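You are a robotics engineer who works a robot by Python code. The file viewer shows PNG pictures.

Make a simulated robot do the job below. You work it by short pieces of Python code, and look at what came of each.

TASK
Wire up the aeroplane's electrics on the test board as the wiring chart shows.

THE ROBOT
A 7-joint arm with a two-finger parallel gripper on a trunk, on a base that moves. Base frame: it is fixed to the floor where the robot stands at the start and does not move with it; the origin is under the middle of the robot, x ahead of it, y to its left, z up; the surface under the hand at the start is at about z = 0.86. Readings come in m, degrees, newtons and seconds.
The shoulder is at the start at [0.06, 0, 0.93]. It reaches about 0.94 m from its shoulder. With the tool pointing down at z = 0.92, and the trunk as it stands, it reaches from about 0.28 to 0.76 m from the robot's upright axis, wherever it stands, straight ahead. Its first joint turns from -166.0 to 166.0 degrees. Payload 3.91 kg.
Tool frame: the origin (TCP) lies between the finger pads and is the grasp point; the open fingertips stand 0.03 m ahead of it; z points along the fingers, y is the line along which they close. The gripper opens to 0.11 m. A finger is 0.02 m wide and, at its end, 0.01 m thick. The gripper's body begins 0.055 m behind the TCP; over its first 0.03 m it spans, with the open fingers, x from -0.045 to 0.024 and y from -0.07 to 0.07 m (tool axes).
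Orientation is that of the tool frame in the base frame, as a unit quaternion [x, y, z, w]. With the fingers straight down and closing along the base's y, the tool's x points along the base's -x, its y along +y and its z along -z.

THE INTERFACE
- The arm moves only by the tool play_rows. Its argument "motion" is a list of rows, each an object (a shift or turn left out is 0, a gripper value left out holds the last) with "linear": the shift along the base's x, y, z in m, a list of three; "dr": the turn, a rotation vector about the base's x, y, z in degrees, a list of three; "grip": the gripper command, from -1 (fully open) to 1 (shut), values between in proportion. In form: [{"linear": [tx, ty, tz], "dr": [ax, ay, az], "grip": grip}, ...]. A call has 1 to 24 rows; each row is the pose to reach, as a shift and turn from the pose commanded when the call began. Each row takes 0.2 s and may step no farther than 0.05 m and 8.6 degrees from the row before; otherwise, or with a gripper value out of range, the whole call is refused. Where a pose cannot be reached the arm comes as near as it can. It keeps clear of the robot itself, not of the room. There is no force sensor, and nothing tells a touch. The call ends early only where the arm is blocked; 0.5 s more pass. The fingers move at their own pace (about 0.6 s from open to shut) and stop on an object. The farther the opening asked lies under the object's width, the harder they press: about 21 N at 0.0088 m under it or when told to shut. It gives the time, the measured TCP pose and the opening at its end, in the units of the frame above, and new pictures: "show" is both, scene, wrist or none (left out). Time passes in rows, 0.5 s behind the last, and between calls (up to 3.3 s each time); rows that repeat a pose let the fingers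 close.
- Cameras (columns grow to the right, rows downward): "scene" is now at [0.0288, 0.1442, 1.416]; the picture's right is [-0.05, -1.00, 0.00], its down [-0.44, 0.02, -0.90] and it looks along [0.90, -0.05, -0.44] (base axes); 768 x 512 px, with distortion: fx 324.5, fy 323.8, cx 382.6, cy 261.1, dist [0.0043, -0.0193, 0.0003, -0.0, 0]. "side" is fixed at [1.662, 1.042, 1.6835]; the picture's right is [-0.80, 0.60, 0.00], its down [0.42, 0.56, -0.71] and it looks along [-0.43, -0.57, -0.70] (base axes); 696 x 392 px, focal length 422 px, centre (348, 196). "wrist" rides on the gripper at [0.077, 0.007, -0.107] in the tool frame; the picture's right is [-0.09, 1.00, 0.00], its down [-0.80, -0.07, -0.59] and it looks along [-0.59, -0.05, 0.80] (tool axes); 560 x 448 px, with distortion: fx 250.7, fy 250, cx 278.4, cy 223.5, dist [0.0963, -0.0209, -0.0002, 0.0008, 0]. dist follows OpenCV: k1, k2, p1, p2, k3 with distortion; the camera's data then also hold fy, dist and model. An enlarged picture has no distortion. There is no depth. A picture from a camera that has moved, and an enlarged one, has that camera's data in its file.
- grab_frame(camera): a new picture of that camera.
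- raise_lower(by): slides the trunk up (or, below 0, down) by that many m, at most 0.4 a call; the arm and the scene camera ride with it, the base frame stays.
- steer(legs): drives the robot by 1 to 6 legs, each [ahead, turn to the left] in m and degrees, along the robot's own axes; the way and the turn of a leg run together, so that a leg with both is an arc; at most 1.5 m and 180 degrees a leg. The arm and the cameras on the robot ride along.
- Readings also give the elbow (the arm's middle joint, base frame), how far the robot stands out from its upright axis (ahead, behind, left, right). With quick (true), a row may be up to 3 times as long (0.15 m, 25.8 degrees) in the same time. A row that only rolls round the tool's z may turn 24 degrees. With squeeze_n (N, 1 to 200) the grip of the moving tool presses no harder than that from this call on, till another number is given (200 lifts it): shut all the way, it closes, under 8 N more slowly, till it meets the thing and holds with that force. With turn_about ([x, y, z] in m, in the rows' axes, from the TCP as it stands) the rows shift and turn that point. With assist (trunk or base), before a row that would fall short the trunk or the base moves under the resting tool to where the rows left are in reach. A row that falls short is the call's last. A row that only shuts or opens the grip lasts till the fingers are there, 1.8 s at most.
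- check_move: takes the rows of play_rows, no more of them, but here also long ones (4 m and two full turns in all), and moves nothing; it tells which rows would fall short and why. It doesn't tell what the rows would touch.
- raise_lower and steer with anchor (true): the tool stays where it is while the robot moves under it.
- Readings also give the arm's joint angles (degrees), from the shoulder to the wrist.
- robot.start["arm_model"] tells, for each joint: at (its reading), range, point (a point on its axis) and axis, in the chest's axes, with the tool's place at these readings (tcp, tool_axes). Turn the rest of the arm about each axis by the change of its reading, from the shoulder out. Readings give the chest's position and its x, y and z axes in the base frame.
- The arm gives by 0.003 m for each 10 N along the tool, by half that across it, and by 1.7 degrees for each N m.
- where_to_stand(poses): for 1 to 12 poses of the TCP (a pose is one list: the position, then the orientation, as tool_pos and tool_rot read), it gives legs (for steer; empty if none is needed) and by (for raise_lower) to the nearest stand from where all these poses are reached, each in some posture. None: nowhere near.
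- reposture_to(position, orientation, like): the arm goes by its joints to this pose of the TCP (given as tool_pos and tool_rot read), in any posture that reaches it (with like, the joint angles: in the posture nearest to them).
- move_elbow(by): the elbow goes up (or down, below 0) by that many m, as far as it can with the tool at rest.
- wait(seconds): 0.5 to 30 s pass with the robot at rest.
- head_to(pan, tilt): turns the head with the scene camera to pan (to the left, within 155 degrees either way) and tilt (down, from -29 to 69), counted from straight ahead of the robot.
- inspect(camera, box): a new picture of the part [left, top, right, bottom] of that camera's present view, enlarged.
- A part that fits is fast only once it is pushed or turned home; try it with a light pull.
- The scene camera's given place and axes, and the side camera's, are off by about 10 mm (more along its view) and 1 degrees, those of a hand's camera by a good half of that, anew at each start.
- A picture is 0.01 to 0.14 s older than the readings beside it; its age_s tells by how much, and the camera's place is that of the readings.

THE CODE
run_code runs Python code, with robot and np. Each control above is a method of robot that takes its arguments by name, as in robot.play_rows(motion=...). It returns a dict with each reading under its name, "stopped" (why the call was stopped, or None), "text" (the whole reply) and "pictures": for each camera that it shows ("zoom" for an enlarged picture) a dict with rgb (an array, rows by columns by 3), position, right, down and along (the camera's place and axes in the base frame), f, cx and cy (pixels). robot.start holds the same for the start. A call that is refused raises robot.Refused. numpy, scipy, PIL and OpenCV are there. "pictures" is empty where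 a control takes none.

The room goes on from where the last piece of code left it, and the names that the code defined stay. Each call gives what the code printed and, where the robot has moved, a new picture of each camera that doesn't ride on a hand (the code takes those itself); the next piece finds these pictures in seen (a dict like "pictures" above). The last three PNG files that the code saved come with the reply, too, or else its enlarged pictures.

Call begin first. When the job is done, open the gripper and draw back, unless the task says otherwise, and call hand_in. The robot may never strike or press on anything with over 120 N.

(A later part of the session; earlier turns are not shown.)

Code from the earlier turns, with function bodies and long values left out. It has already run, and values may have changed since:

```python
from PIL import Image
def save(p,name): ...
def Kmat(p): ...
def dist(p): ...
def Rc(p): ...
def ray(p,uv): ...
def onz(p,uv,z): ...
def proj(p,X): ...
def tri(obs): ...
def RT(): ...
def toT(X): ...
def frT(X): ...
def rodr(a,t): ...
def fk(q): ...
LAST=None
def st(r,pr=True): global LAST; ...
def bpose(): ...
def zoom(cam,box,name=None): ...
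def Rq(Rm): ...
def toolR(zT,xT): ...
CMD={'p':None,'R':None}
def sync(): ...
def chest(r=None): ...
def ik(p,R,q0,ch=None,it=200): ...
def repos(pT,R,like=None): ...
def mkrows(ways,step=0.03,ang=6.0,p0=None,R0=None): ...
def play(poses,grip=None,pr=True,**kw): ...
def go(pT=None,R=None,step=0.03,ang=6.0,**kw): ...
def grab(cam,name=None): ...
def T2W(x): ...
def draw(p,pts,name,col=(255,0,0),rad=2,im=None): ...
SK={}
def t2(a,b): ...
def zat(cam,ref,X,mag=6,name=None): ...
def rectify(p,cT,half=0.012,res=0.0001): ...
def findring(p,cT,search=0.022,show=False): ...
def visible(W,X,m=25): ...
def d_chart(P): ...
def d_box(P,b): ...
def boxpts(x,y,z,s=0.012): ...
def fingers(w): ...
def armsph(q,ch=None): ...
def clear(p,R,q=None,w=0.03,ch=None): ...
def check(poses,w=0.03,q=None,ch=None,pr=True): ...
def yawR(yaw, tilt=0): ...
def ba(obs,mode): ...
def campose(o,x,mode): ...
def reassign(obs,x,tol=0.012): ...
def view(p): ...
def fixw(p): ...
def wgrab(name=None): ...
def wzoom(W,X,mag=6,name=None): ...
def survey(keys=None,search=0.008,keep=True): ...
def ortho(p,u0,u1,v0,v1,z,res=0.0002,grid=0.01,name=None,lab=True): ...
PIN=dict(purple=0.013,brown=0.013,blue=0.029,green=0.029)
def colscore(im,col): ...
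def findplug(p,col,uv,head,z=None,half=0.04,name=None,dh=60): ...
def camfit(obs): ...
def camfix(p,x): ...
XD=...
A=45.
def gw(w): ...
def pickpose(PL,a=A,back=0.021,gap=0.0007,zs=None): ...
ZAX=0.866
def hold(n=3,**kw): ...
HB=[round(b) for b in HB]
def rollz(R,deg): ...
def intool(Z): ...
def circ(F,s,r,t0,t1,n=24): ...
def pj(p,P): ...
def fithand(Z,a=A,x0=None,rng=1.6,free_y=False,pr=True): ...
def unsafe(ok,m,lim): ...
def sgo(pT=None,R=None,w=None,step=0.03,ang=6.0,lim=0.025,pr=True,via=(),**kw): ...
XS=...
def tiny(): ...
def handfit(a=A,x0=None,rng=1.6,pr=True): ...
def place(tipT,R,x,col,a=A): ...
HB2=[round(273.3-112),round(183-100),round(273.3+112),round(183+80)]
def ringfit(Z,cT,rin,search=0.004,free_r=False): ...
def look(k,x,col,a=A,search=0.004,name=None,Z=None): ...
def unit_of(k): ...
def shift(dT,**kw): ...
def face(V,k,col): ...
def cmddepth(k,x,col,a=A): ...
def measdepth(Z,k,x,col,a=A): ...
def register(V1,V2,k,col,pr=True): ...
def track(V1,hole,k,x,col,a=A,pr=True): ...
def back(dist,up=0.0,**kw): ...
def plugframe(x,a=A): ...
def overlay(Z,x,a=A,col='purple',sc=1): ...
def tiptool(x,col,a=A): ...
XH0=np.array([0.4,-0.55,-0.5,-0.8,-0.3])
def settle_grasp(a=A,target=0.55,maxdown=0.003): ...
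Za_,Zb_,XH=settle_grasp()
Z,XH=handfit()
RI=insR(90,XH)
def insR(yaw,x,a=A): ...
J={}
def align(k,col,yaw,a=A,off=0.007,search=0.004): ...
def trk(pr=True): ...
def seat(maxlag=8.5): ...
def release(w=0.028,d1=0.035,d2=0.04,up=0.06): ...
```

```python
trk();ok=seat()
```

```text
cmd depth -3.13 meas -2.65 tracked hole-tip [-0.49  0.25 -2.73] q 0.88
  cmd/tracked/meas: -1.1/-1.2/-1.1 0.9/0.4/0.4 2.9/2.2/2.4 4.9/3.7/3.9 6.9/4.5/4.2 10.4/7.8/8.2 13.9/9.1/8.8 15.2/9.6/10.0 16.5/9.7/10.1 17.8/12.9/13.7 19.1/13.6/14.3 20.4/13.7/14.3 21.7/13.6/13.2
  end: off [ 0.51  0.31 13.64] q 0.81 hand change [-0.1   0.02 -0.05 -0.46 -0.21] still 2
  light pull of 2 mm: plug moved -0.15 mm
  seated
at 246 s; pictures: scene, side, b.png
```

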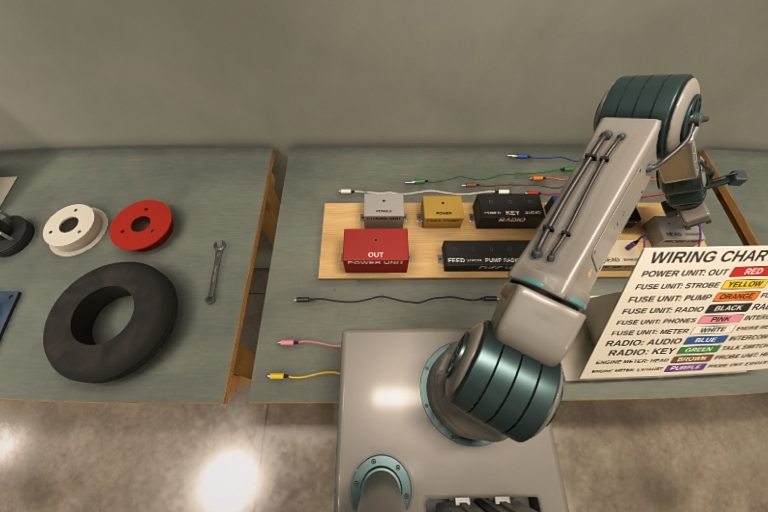

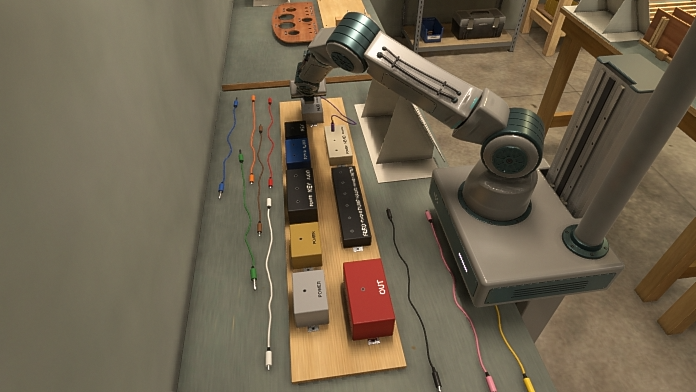

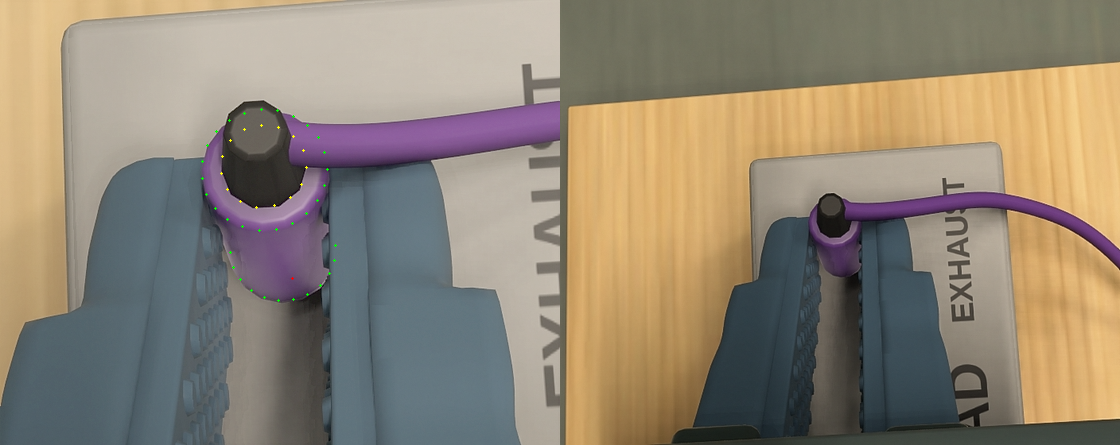

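```python
release()
W=wgrab();i0=wzoom(W,frT(SK['pEXH']+[0,0,0.015]),3)['rgb']
sgo([0.50,0.40,1.10],yawR(45,20),pr=False)
sgo([0.56,0.40,1.08],yawR(-30,-10),pr=False)
sgo([0.575,0.35,1.02],yawR(-90,-20))
W=wgrab('b.png');Z=wzoom(W,frT([0.575,0.29,ZAX]),3)
PL=findplug(Z,'brown',(0.575,0.29),-90,name='a.png');Image.fromarray(i0).save('c.png')
```

```text
t 249.6 stop None T [0.4144 0.272  1.0639] w 0.0286 q [22.3, 47.3, -36.2, 91.3, -22.4, 16.4, -111.4] base [-0.032   0.8254] 0.0 chest z 1.1617 elb [0.2948 0.6903 1.395 ]
   clear {}
t 258.3 stop None T [0.5746 0.3506 1.0194] w 0.0286 q [16.3, 68.5, -51.0, 54.4, 35.8, 58.6, 37.9] base [-0.032   0.8254] 0.0 chest z 1.1634 elb [0.3665 0.6952 1.2802]
   clear {}
  plug brown 0.5813 0.2667 head -90.6 fit 0.83
at 258 s; pictures: scene, side, b.png, a.png, c.png
```

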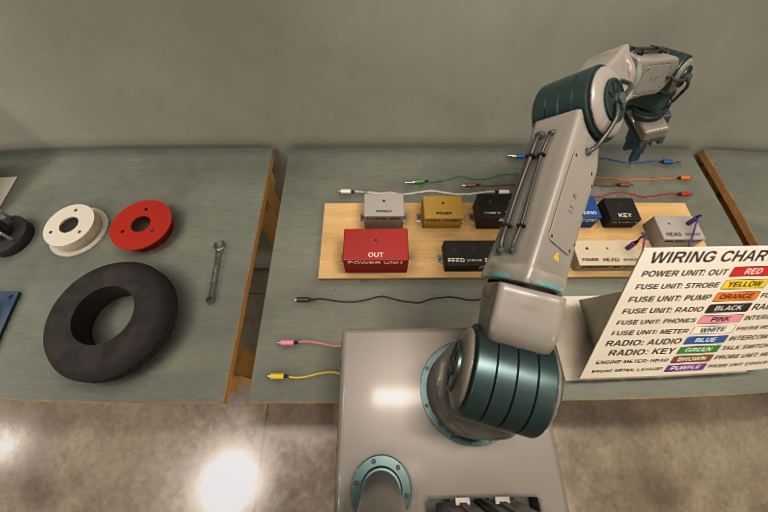

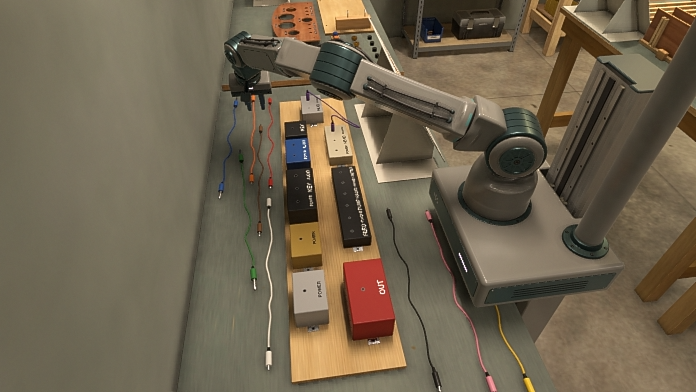

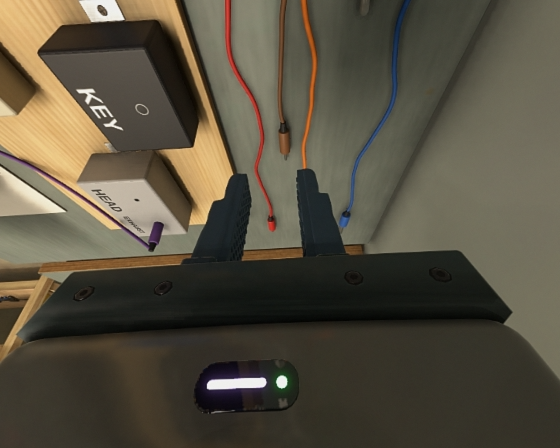

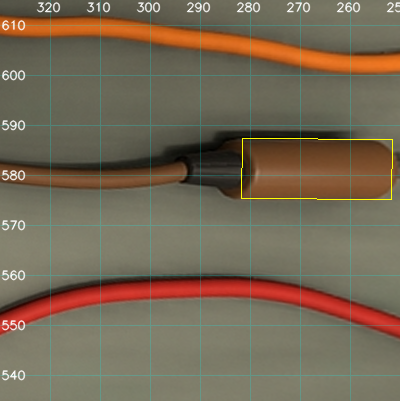

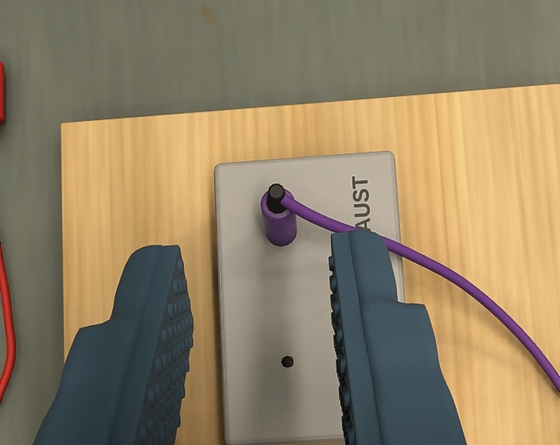

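```python
def pick(PL,w=0.024,a=A,hi=0.06,lift=0.06):
    pT,R=pickpose(PL,a,gap=0.0012)
    sgo(pT+[0,0,hi],R,ang=5,step=0.02,grip=gw(w),pr=False,w=w)
    sgo(pT+[0,0,0.014],R,step=0.012,pr=False);sgo(pT+[0,0,0.001],R,step=0.004)
    Za_,Zb_,x=settle_grasp(a)
    if not 0.009<LAST['width']<0.0125: Image.fromarray(np.hstack([Za_['rgb'],Zb_['rgb']])).save('a.png');raise RuntimeError('bad grasp')
    d=np.array([np.cos(np.radians(PL['h'])),np.sin(np.radians(PL['h'])),0])
    sgo(toT(CMD['p'])-d*lift*0.25+[0,0,lift],None,step=0.012,pr=False)
    Z,x=handfit(a,x0=x);Image.fromarray(np.hstack([overlay(Za_,XH0,a,PL['col']),overlay(Z,x,a,PL['col'])])).save('a.png');return x
XH=pick(PL,w=0.0195)
R=CMD['R']
sgo([0.575,0.42,1.10],R,step=0.02)
W=wgrab('b.png')
```

```text
t 262.2 stop None T [0.5817 0.287  0.89  ] w 0.0195 q [13.9, 89.5, -61.7, 49.8, 31.6, 35.1, 55.9] base [-0.032   0.8254] 0.0 chest z 1.1634 elb [0.3863 0.7014 1.1465]
   clear {'h_tab': 0.034, 'f_tab': 0.002, 'h_box': 0.02, 'f_box': 0.047, 'a_box': 0.069}
  hand fit [ 1.12 -0.84 -2.   -0.62  0.5 ] edges [0.52 0.71 0.59]
  hand fit [ 1.16 -0.59 -1.9   0.15 -0.99] edges [0.53 0.7  0.63]
  width 0.0112
  hand fit [ 1.18 -0.58 -1.62 -0.08 -1.09] edges [0.63 0.56 0.63]
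t 268.1 stop None T [0.5754 0.419  1.101 ] w 0.0112 q [-9.1, 63.7, -67.7, 77.5, 24.3, 41.2, 50.4] base [-0.032   0.8254] 0.0 chest z 1.1538 elb [0.3714 0.8429 1.3076]
   clear {}
at 268 s; pictures: scene, side, a.png, b.png
```

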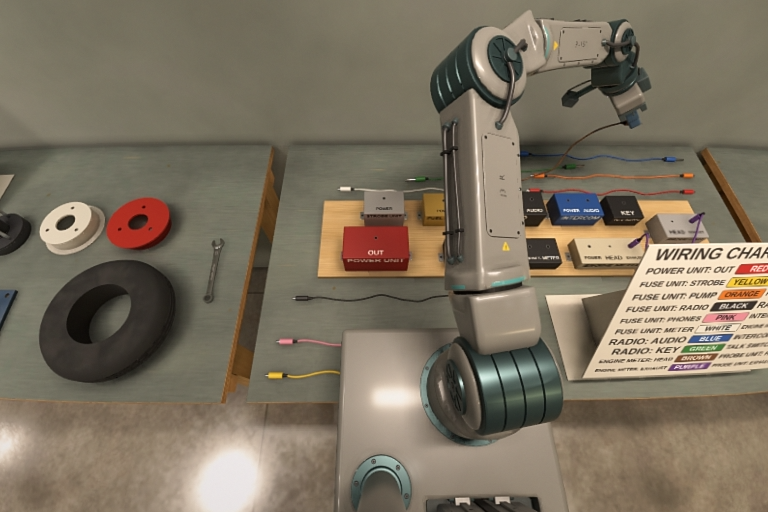

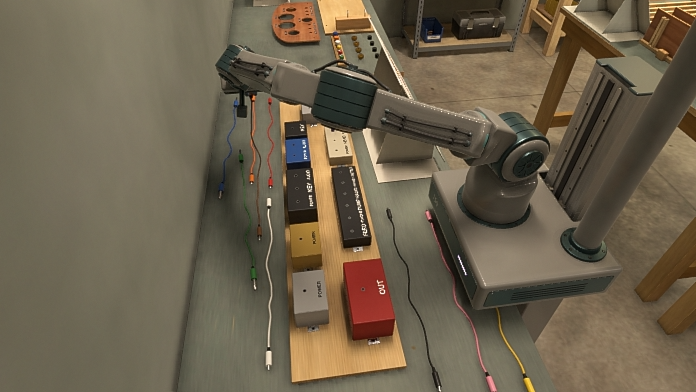

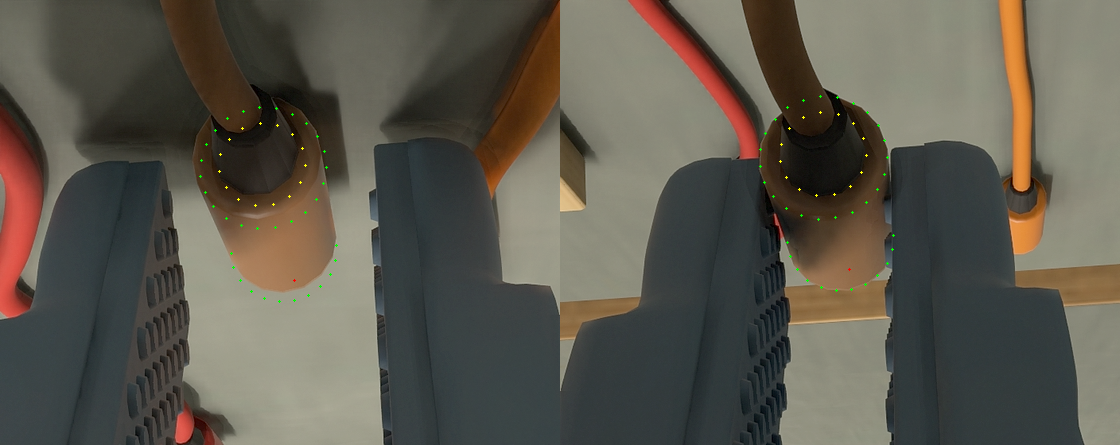

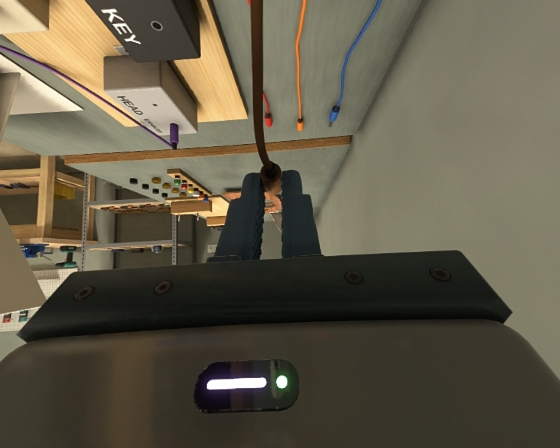

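```python
_play=play
def play(poses,grip=None,pr=True,**kw):
    r=_play(poses,grip=grip,pr=pr,**kw)
    if r['chest position'][2]<1.135: print('!!! trunk low',r['chest position'][2]); raise RuntimeError('trunk low')
    return r
def trunk_up():
    by=LAST['trunk travel left (down, up)'][1]-0.003
    if by>0.004: st(robot.raise_lower(by=float(by),anchor=True));sync()
trunk_up()
sgo([0.56,0.52,1.16],rollz(R,-90),pr=False)
sgo([0.59,0.64,1.24],yawR(90,A),pr=False)
sgo([0.59,0.71,1.38],None,step=0.012)
robot.wait(seconds=3)
sgo([0.375,0.71,1.38],None,step=0.008)
robot.wait(seconds=10)
def hangviews(X,mag=3):
    S=camfix(grab('scene'),XS);D=camfix(grab('side'),XD)
    return camfix(zat('scene',S,frT(X),mag,'b.png'),XS),camfix(zat('side',D,frT(X),mag,'c.png'),XD)
Z1,Z2=hangviews([0.34,0.70,0.98],4);Z,XH=handfit();W=wgrab('a.png')
```

```text
t 273.0 stop None T [0.5748 0.4202 1.0986] w 0.0112 q [-9.3, 64.8, -67.9, 77.9, 25.5, 40.5, 50.1] base [-0.032   0.8254] 0.0 chest z 1.1608 elb [0.3763 0.8455 1.311 ]
t 286.9 stop None T [0.5898 0.7096 1.3794] w 0.0112 q [-22.2, 32.1, -35.4, 59.3, -26.7, 87.3, -98.0] base [-0.032   0.8254] 0.0 chest z 1.162 elb [0.2438 0.8962 1.4685]
   clear {}
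t 296.6 stop None T [0.3765 0.7091 1.3799] w 0.0112 q [-39.6, -6.8, -31.3, 104.8, -47.9, 90.2, -77.2] base [-0.032   0.8254] 0.0 chest z 1.162 elb [0.0299 0.8033 1.546 ]
   clear {}
  hand fit [ 1.43 -0.58 -0.95  0.04 -0.63] edges [0.63 0.88 0.9 ]
at 307 s; pictures: scene, side, b.png, c.png, a.png
```

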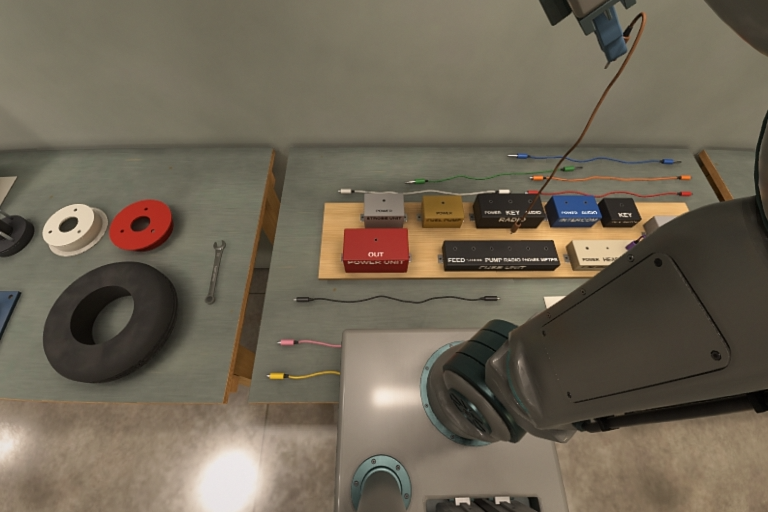

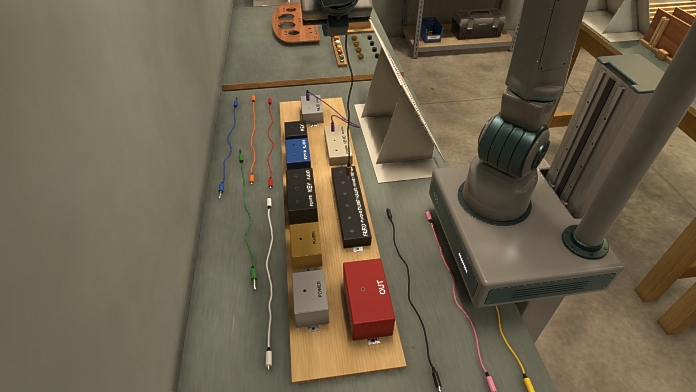

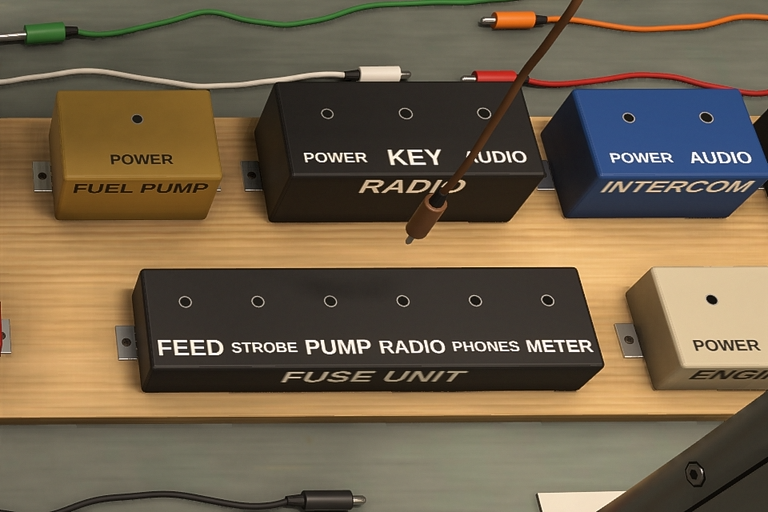

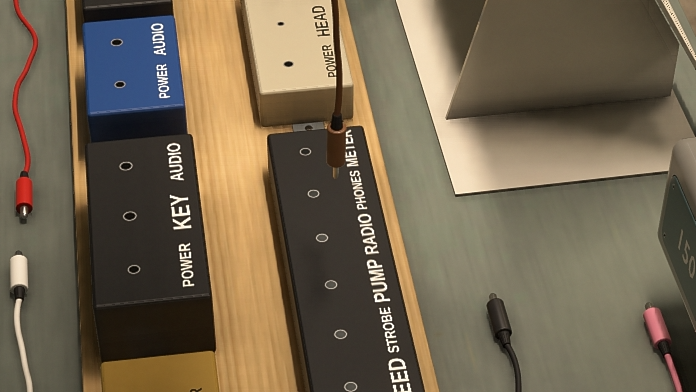

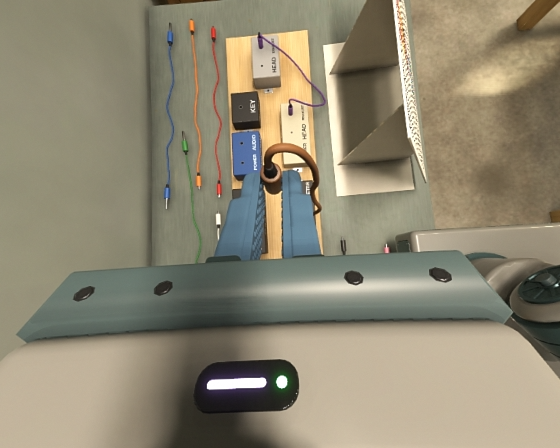

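```python
def laydown(tip,land,goal,R,zend=1.03):
    off=tip-toT(CMD['p']);print('  hang offset',off);p1=np.array(land)+[0,0,0.006]-off
    sgo(p1+[0,0,0.02],R,step=0.006,pr=False);robot.wait(seconds=5)
    g=np.array(goal)[:2]-p1[:2];dd=np.linalg.norm(g);g=np.r_[g/dd,0]
    sgo(p1+g*0.004+[0,0,-0.008],R,step=0.004,pr=False)
    sgo(p1+g*0.07+[0,0,-0.03],R,step=0.008,pr=False)
    sgo(p1+g*0.15+[0,0,-0.09],R,step=0.01,pr=False)
    e=np.r_[np.array(goal)[:2],zend];c=p1+g*0.15+[0,0,-0.09]
    sgo(c+(e-c)*[0.55,0.55,0.4],R,step=0.012,pr=False);sgo(e,R,step=0.012)
X=tri([(Z1,(408,243)),(Z2,(335,177))]);tip=toT(X[0]);print(tip,X[1])
RI=insR(90,XH)
laydown(tip,[0.334,0.745,0.9077],[0.355,0.455],RI)
SK['eHEAD']=SK['eHEAD']+[-0.0006,-0.0012,0]
def align(k,col,yaw,a=A,off=0.007,search=0.004):
    Z,x=handfit(a);R=insR(yaw,x,a);hv=np.array([np.cos(np.radians(yaw)),np.sin(np.radians(yaw)),0])
    sgo(place(SK[k]-hv*off+[0,0,0.03],R,x,col,a),R,step=0.012,pr=False)
    sgo(place(SK[k]-hv*off+[0,0,0.009],R,x,col,a),R,step=0.006);hold(2,pr=False)
    Z,x=handfit(a,x0=x);d,tp,im,Z=look(k,x,col,a,search,Z=Z);V1=fixw(zoom('wrist',HB2))
    J.clear();J.update(k=k,col=col,a=a,x=x,V1=V1,hole=d['c'],yaw=yaw)
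    Image.fromarray(np.hstack([im,V1['rgb']])).save('a.png')
    if d['score']<0.3: print('  hole not seen well');return False
    e=d['c']-tp;shift([e[0],e[1],e[2]+0.003],step=0.004);hold(2,pr=False)
    return fine()
def fine():
    for i in range(4):
        e,q=trk()
        if q<0.5 or np.hypot(e[0],e[1])>0.002: print('  tracking doubtful');return False
        if np.hypot(e[0],e[1])<0.0006: return True
        shift([e[0]*0.5,e[1]*0.5,0]);hold(1,pr=False)
    return np.hypot(e[0],e[1])<0.0009
ok=align('eHEAD','brown',90)
```

```text
[0.346 0.686 0.984] [0.0001, 0.0001]
  hang offset [-0.029 -0.024 -0.396]
t 328.1 stop None T [0.3549 0.4546 1.0305] w 0.0112 q [-11.1, 44.0, -56.1, 125.9, -63.3, 3.6, -55.3] base [-0.032   0.8254] 0.0 chest z 1.1617 elb [0.3061 0.8499 1.4202]
   clear {'h_chart': 0.068}
  hand fit [ 1.44 -0.6  -0.95 -0.2  -0.45] edges [0.64 0.8  0.9 ]
t 331.3 stop None T [0.3491 0.438  0.9636] w 0.0112 q [-12.3, 63.2, -61.4, 124.4, -55.1, -11.8, -52.3] base [-0.032   0.8254] 0.0 chest z 1.1618 elb [0.3748 0.8692 1.3183]
   clear {'h_chart': 0.053, 'f_tab': 0.074, 'h_box': 0.064, 'f_box': 0.026}
  hand fit [ 1.48 -0.57 -1.17  0.35 -0.34] edges [0.65 0.61 0.9 ]
  hole-SK [0.9  0.17 0.  ] hole-tip [ 1.64  7.82 -9.92] score 0.43 r 1.97
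  cmd depth -2.31 meas -3.25 tracked hole-tip [ 0.2   0.37 -2.7 ] q 0.73
at 334 s; pictures: scene, side, a.png
```

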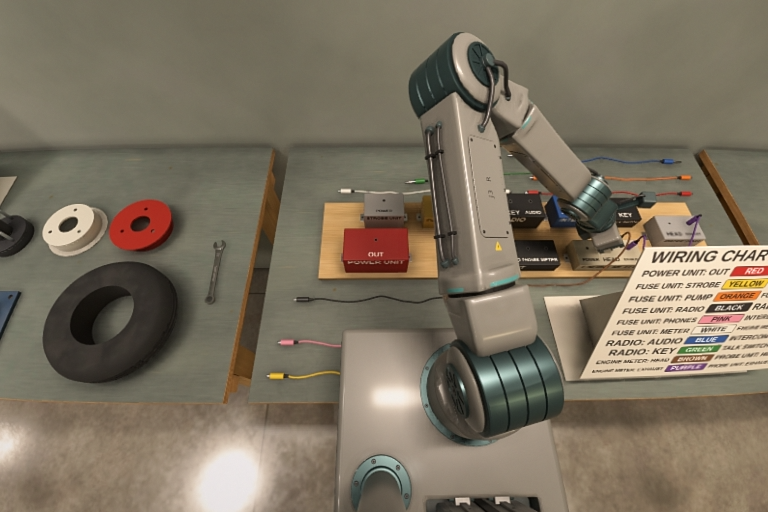

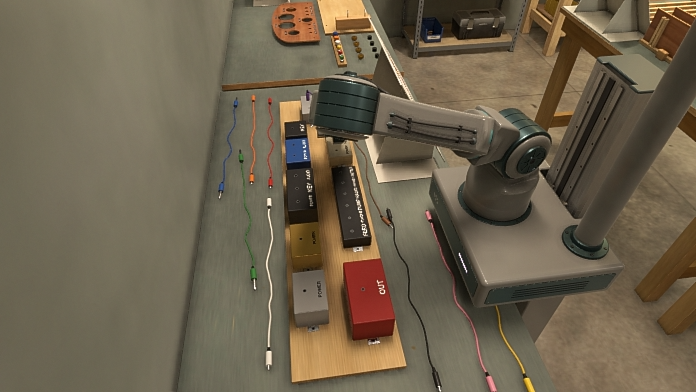

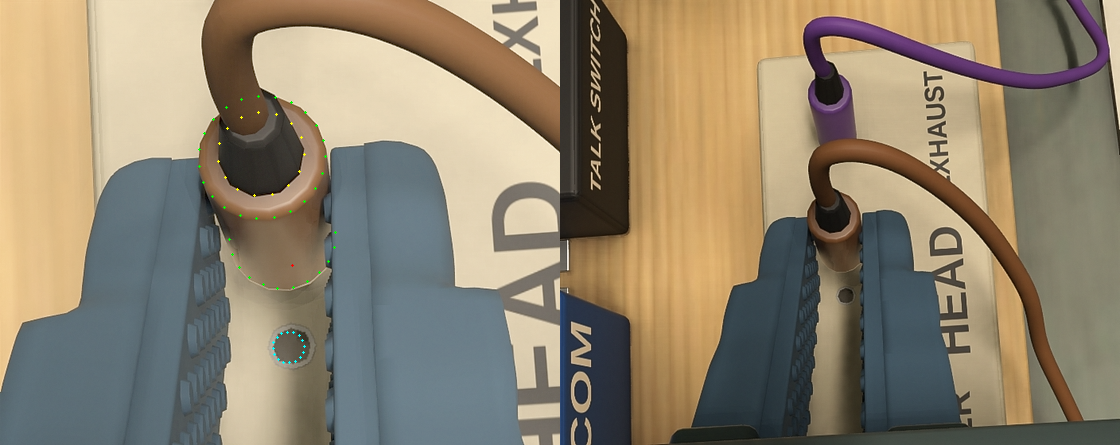

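```python
ok=seat(maxlag=9)
if ok:
    release()
    sgo([0.33,0.62,1.12],yawR(90,35),pr=False)
    sgo([0.29,0.76,1.06],yawR(90,25))
    W=wgrab('c.png');Z=wzoom(W,frT([0.26,0.71,ZAX]),2.5)
    PL=findplug(Z,'brown',(0.26,0.71),110,half=0.06,name='a.png')
```

```text
cmd/tracked/meas: -0.3/-1.1/-1.1 1.7/1.3/0.2 3.7/2.1/1.6 5.7/4.1/3.3 9.2/7.5/6.8 12.7/9.1/8.5 14.7/9.9/10.0 16.0/10.6/10.7 17.3/13.4/12.7 19.3/14.5/13.7 20.6/14.5/13.7 21.9/14.4/13.7
  end: off [ 0.33  0.68 14.39] q 0.74 hand change [-0.18  0.03 -0.18 -0.55  0.41] still 2
  light pull of 2 mm: plug moved -0.43 mm
  seated
t 349.7 stop None T [0.3504 0.4986 1.0521] w 0.0278 q [-19.1, 37.5, -57.9, 130.6, -60.2, 9.8, -57.9] base [-0.032   0.8254] 0.0 chest z 1.1621 elb [0.2716 0.873  1.4506]
   clear {'h_chart': 0.067}
REFUSED False [-41.   6. -38. 146. -39.  36. -53.] {'h_chart': 0.083, 'h_wall': 0.373, 'h_tab': 0.24, 'f_tab': 0.169, 'h_box': 0.178, 'f_box': 0.121, 'a_chart': 0.139, 'a_wall': 0.387, 'a_box': 0.222}
Traceback (most recent call last):
  File "code55", line 6, in <module>
    sgo([0.29,0.76,1.06],yawR(90,25))
    ~~~^^^^^^^^^^^^^^^^^^^^^^^^^^^^^^
  File "code29", line 11, in sgo
    print('REFUSED',ok,np.round(q),{k:round(float(v),3) for k,v in m.items()}); raise RuntimeError('unsafe')
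                                                                                ^^^^^^^^^^^^^^^^^^^^^^^^^^^^
RuntimeError: unsafe
at 351 s; pictures: scene, side, b.png
```

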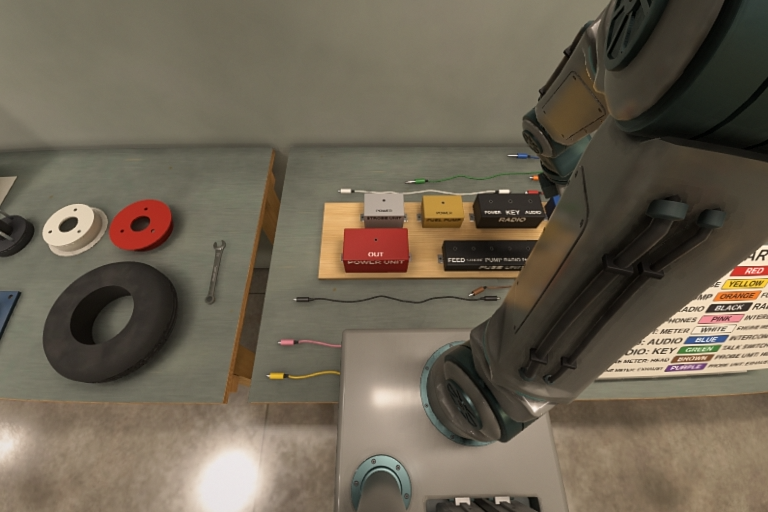

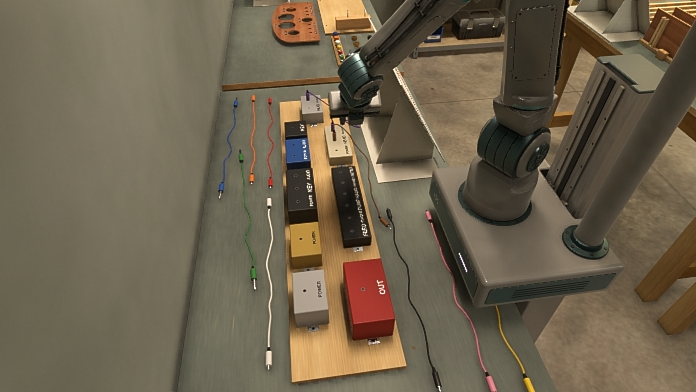

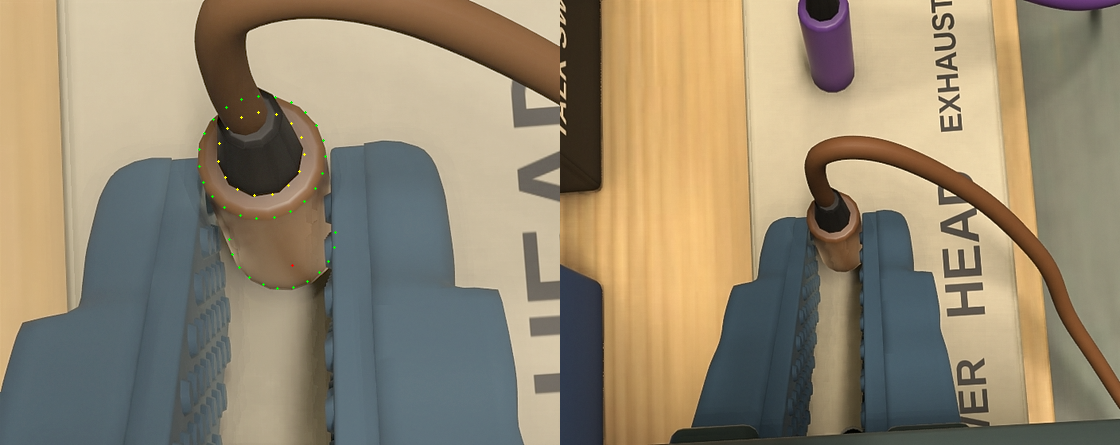

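```python
sgo([0.335,0.70,1.07],yawR(110,10))
W=wgrab('c.png');Z=wzoom(W,frT([0.26,0.72,ZAX]),2.5)
PL=findplug(Z,'brown',(0.26,0.72),110,half=0.06,name='a.png')
for a in (45,50,55,60):
    pT,R=pickpose(PL,a,gap=0.0012);print(a);check(mkrows([(frT(pT+[0,0,0.07]),R),(frT(pT),R)]),w=0.022)
```

```text
t 352.7 stop None T [0.3355 0.6997 1.0708] w 0.0278 q [-17.1, 7.1, -35.9, 138.6, -7.8, 29.7, -121.9] base [-0.032   0.8254] 0.0 chest z 1.1621 elb [0.1046 0.8272 1.5333]
   clear {}
  plug brown 0.2579 0.7396 head 117.4 fit 0.64
45
  check ik True jm 1 q [  43.   50.    6.  125.   17.   48. -171.] {'h_chart': 0.025, 'h_wall': 0.365, 'h_tab': 0.033, 'f_tab': 0.001, 'h_box': -0.015, 'f_box': -0.001, 'a_chart': 0.051, 'a_wall': 0.376, 'a_box': 0.037}
50
  check ik True jm 1 q [  42.   47.    6.  128.   18.   43. -171.] {'h_chart': 0.029, 'h_wall': 0.366, 'h_tab': 0.047, 'f_tab': 0.001, 'h_box': -0.001, 'f_box': 0.001, 'a_chart': 0.051, 'a_wall': 0.383, 'a_box': 0.046}
55
  check ik True jm 1 q [  40.   45.    6.  131.   19.   37. -171.] {'h_chart': 0.035, 'h_wall': 0.367, 'h_tab': 0.06, 'f_tab': 0.001, 'h_box': 0.012, 'f_box': 0.002, 'a_chart': 0.052, 'a_wall': 0.388, 'a_box': 0.054}
60
  check ik True jm 1 q [  38.   43.    5.  134.   20.   31. -171.] {'h_chart': 0.043, 'h_wall': 0.368, 'h_tab': 0.068, 'f_tab': 0.001, 'h_box': 0.02, 'f_box': 0.003, 'a_chart': 0.052, 'a_wall': 0.39, 'a_box': 0.062}
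at 353 s; pictures: scene, side, c.png, a.png
```

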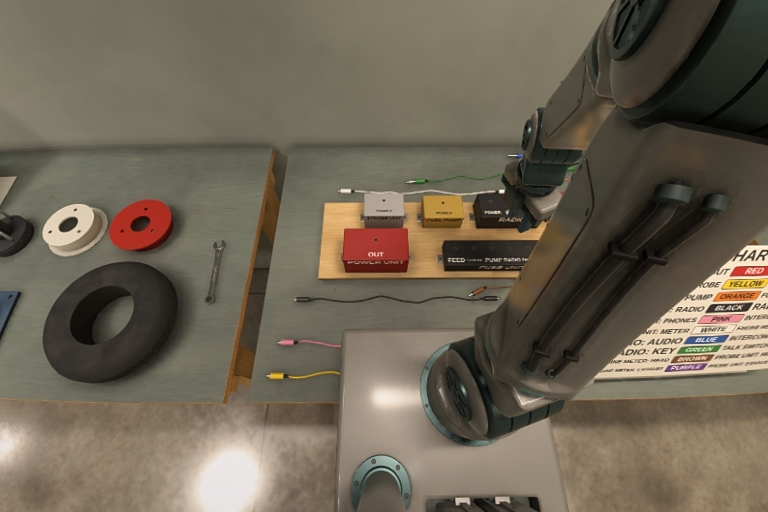

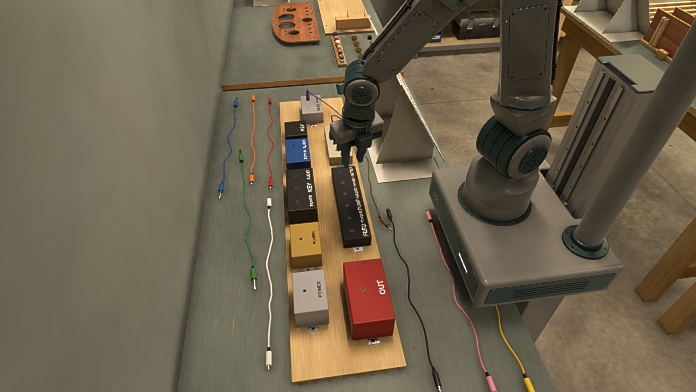

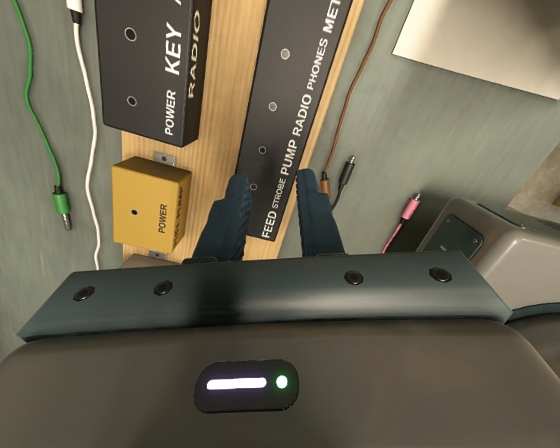

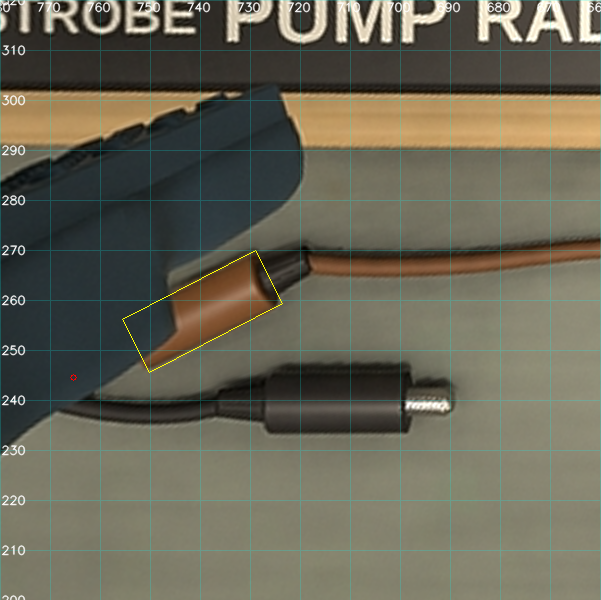

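```python
def drive(d,turn=0):
    r=st(robot.steer(legs=[[float(d),float(turn)]],anchor=True));sync()
    if r['stopped']: print(r['text']);raise RuntimeError('drive stopped')
sgo([0.35,0.74,1.10],yawR(30,0),pr=False)
sgo([0.35,0.74,1.10],yawR(-60,0),pr=False)
drive(-0.10)
sgo([0.275,0.69,1.03],yawR(-85,0))
W=wgrab('b.png');Z=wzoom(W,frT([0.265,0.70,0.862]),2.5)
ortho(Z,0.22,0.31,0.62,0.78,0.862,0.0002,name='a.png');
```

```text
t 362.1 stop None T [0.3517 0.7395 1.1013] w 0.0278 q [-29.0, 23.9, -49.1, 115.2, 23.4, 50.8, 27.2] base [-0.1319  0.8243] 0.0 chest z 1.1629 elb [0.0954 0.8873 1.4992]
t 363.5 stop None T [0.2744 0.6918 1.0299] w 0.0278 q [-22.3, 26.4, -50.5, 129.5, 33.5, 37.8, 32.2] base [-0.1318  0.8244] 0.0 chest z 1.1629 elb [0.1141 0.8702 1.4899]
   clear {'h_chart': 0.065}
at 363 s; pictures: scene, side, b.png, a.png
```

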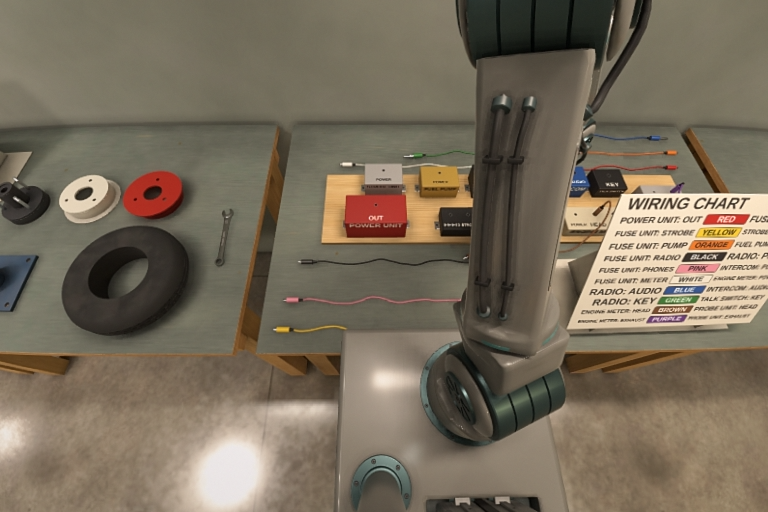

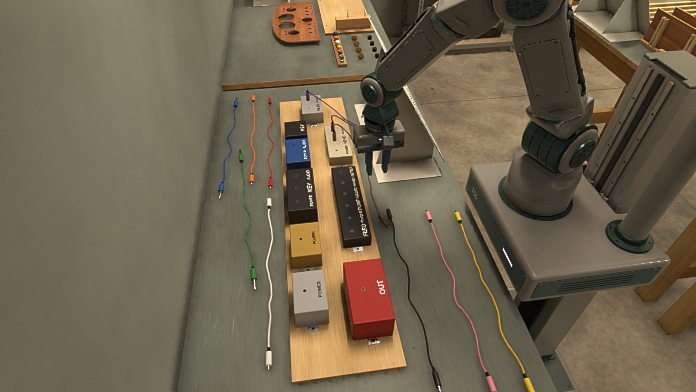

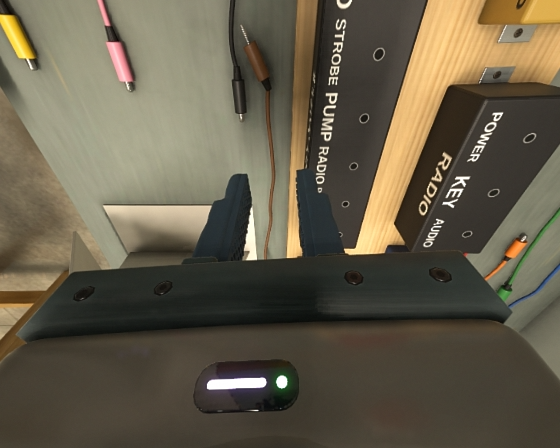

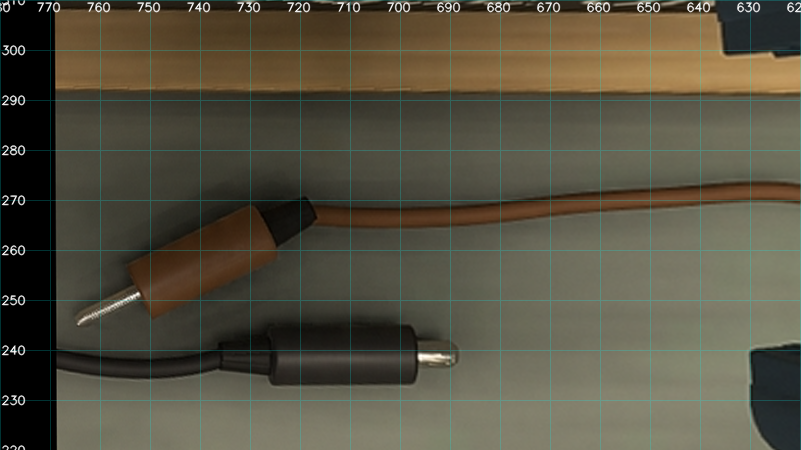

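```python
Rv=yawR(-90,0)
sgo([0.2673,0.695,0.93],Rv,grip=gw(0.014),step=0.02,pr=False)
sgo([0.2673,0.695,0.8915],Rv,step=0.006)
i1=zoom('wrist',HB)['rgb'];hold(4,grip=1)
sgo([0.27,0.705,0.93],Rv,step=0.006,pr=False)
sgo([0.275,0.70,1.02],Rv,step=0.008)
robot.wait(seconds=3)
Image.fromarray(np.hstack([i1,zoom('wrist',HB2)['rgb']])).save('a.png')
Z1,Z2=hangviews([0.275,0.72,0.96],5)
```

```text
t 367.3 stop None T [0.2663 0.6962 0.8923] w 0.0139 q [-2.3, 42.2, -25.9, 131.4, 60.6, 19.2, 13.3] base [-0.1318  0.8244] 0.0 chest z 1.1627 elb [0.2064 0.8202 1.4193]
   clear {'h_chart': 0.059, 'f_tab': 0.001, 'h_box': 0.039, 'f_box': 0.001, 'a_chart': 0.069}
t 368.4 stop None T [0.2662 0.6964 0.8922] w 0.0028 q [-2.3, 42.2, -25.8, 131.4, 60.6, 19.2, 13.3] base [-0.1318  0.8244] 0.0 chest z 1.1627 elb [0.2064 0.8202 1.4193]
t 374.0 stop None T [0.274  0.7008 1.0203] w 0.0028 q [-23.4, 27.7, -50.0, 130.4, 35.8, 36.8, 36.7] base [-0.1318  0.8244] 0.0 chest z 1.1627 elb [0.1198 0.8775 1.4857]
   clear {'h_chart': 0.072}
at 377 s; pictures: scene, side, a.png, b.png, c.png
```

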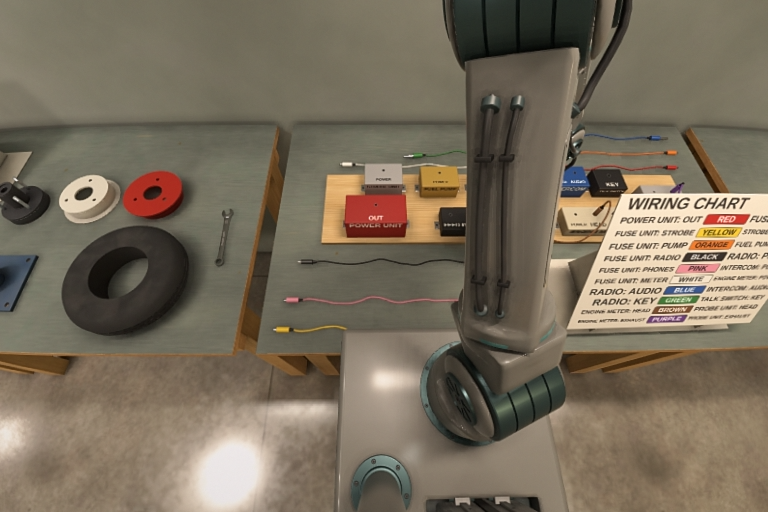

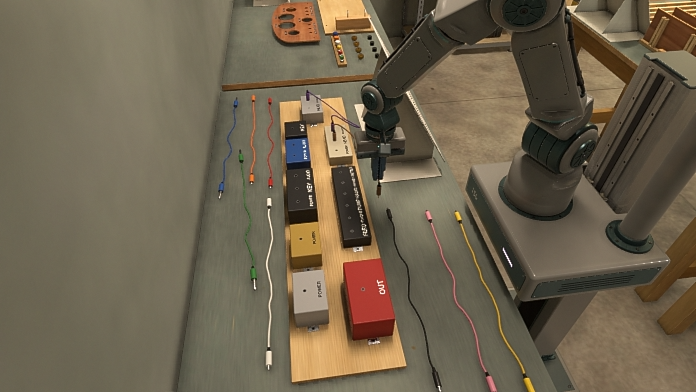

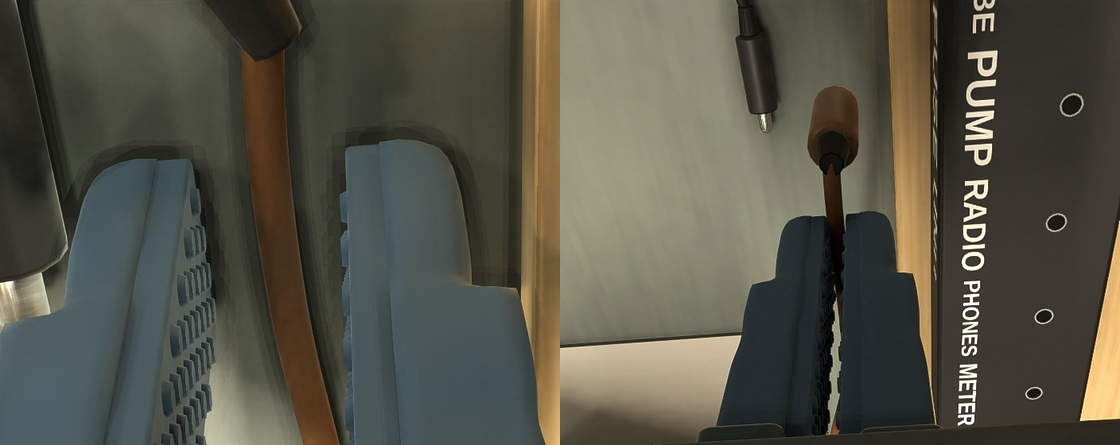

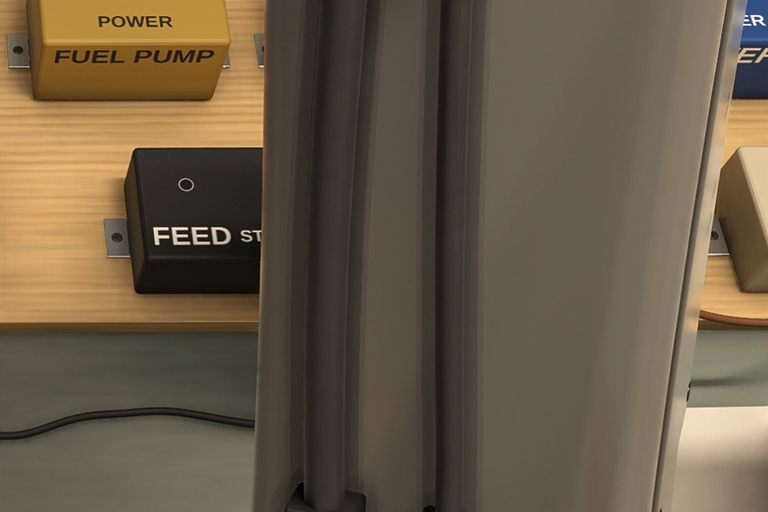

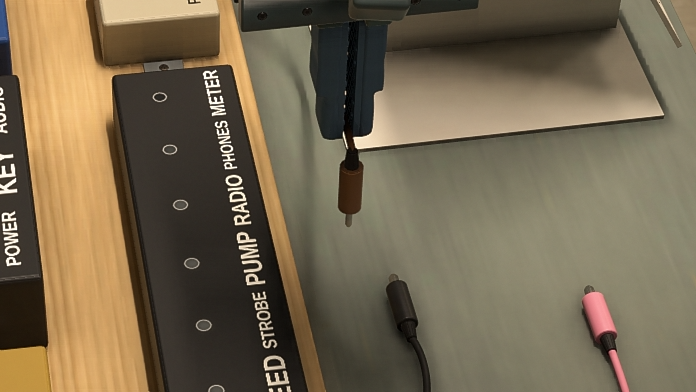

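```python
def laydangle(tipT,head,L=0.053,arm=0.022,R=None):
    d=np.array([np.cos(np.radians(head)),np.sin(np.radians(head)),0]);tipT=np.array(tipT,float)
    P=lambda th:tipT-d*(L*np.sin(np.radians(th))+arm)+[0,0,L*np.cos(np.radians(th))+0.0065*np.sin(np.radians(th))+0.03]
    sgo(P(0)+[0,0,0.025],R,step=0.008,pr=False);robot.wait(seconds=3)
    sgo(P(0)+[0,0,0.004],R,step=0.005,pr=False)
    sgo(P(90)+[0,0,-0.001],R,step=0.004,via=[(P(t),R) for t in (10,20,30,45,60,75)])
laydangle([0.351,0.73,0.9077],90,R=Rv)
hold(3,grip=gw(0.016),pr=False)
sgo(toT(CMD['p'])+[0,0,0.03],Rv,step=0.008,pr=False)
sgo([0.35,0.66,1.03],Rv)
W=wgrab('b.png');Z=wzoom(W,frT([0.35,0.70,0.9137]),3)
PL=findplug(Z,'brown',(0.35,0.70),90,z=0.9137,name='a.png')
```

```text
t 390.9 stop None T [0.3493 0.6545 0.9432] w 0.0029 q [-8.9, 44.6, -38.8, 114.8, 45.8, 37.3, 29.6] base [-0.1318  0.8244] 0.0 chest z 1.163 elb [0.2144 0.8469 1.4114]
   clear {'h_chart': 0.07, 'f_tab': 0.053, 'h_box': 0.072, 'f_box': 0.005}
t 394.0 stop None T [0.3485 0.6618 1.0304] w 0.0161 q [-16.4, 35.8, -48.2, 114.4, 36.9, 46.6, 36.8] base [-0.1318  0.8244] 0.0 chest z 1.1625 elb [0.1684 0.8674 1.4578]
   clear {}
  plug brown 0.383 0.7252 head 89.8 fit 0.63
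at 394 s; pictures: scene, side, b.png, a.png
```

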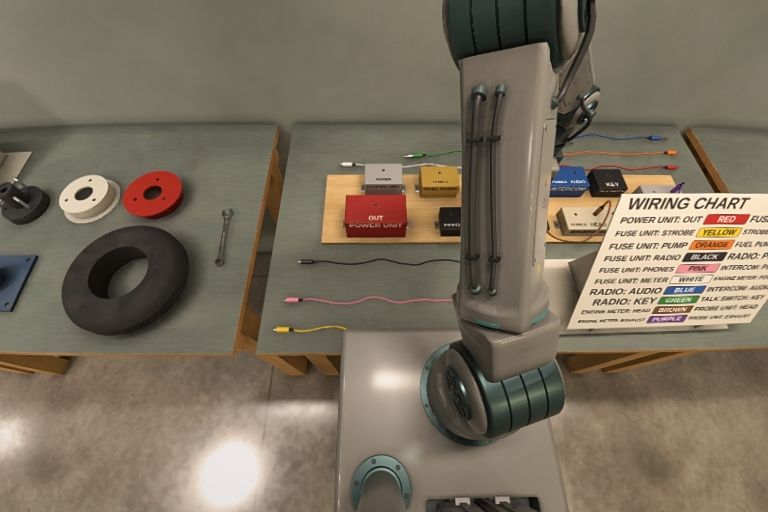

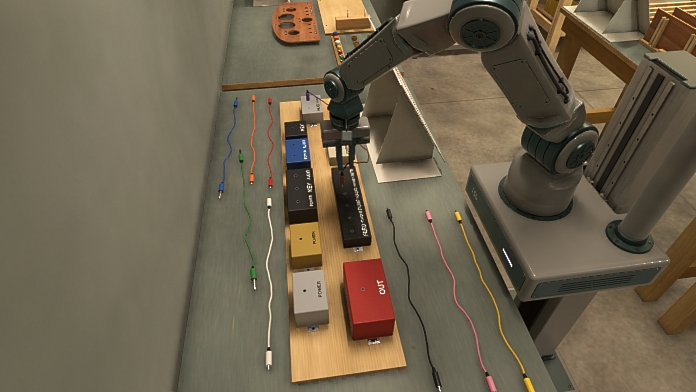

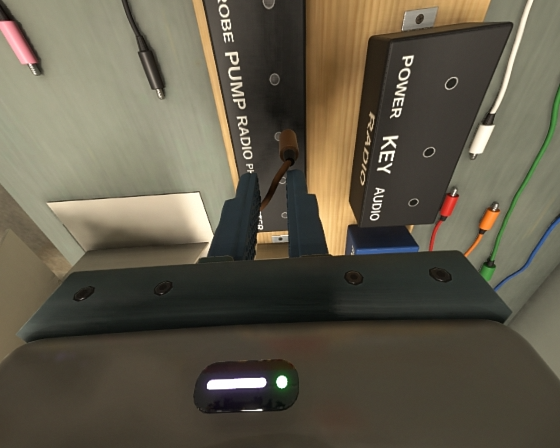

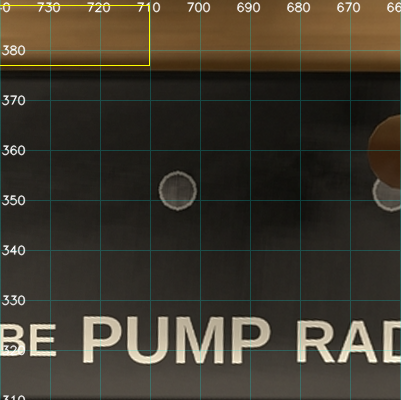

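```python
Image.fromarray(np.hstack([zoom('wrist',HB)['rgb'],zoom('wrist',HB2)['rgb']])).save('a.png')
D=camfix(grab('side'),XD);Z2=camfix(zat('side',D,frT([0.35,0.66,0.98]),6,'b.png'),XD)
```

```text
at 394 s; pictures: a.png, b.png
```

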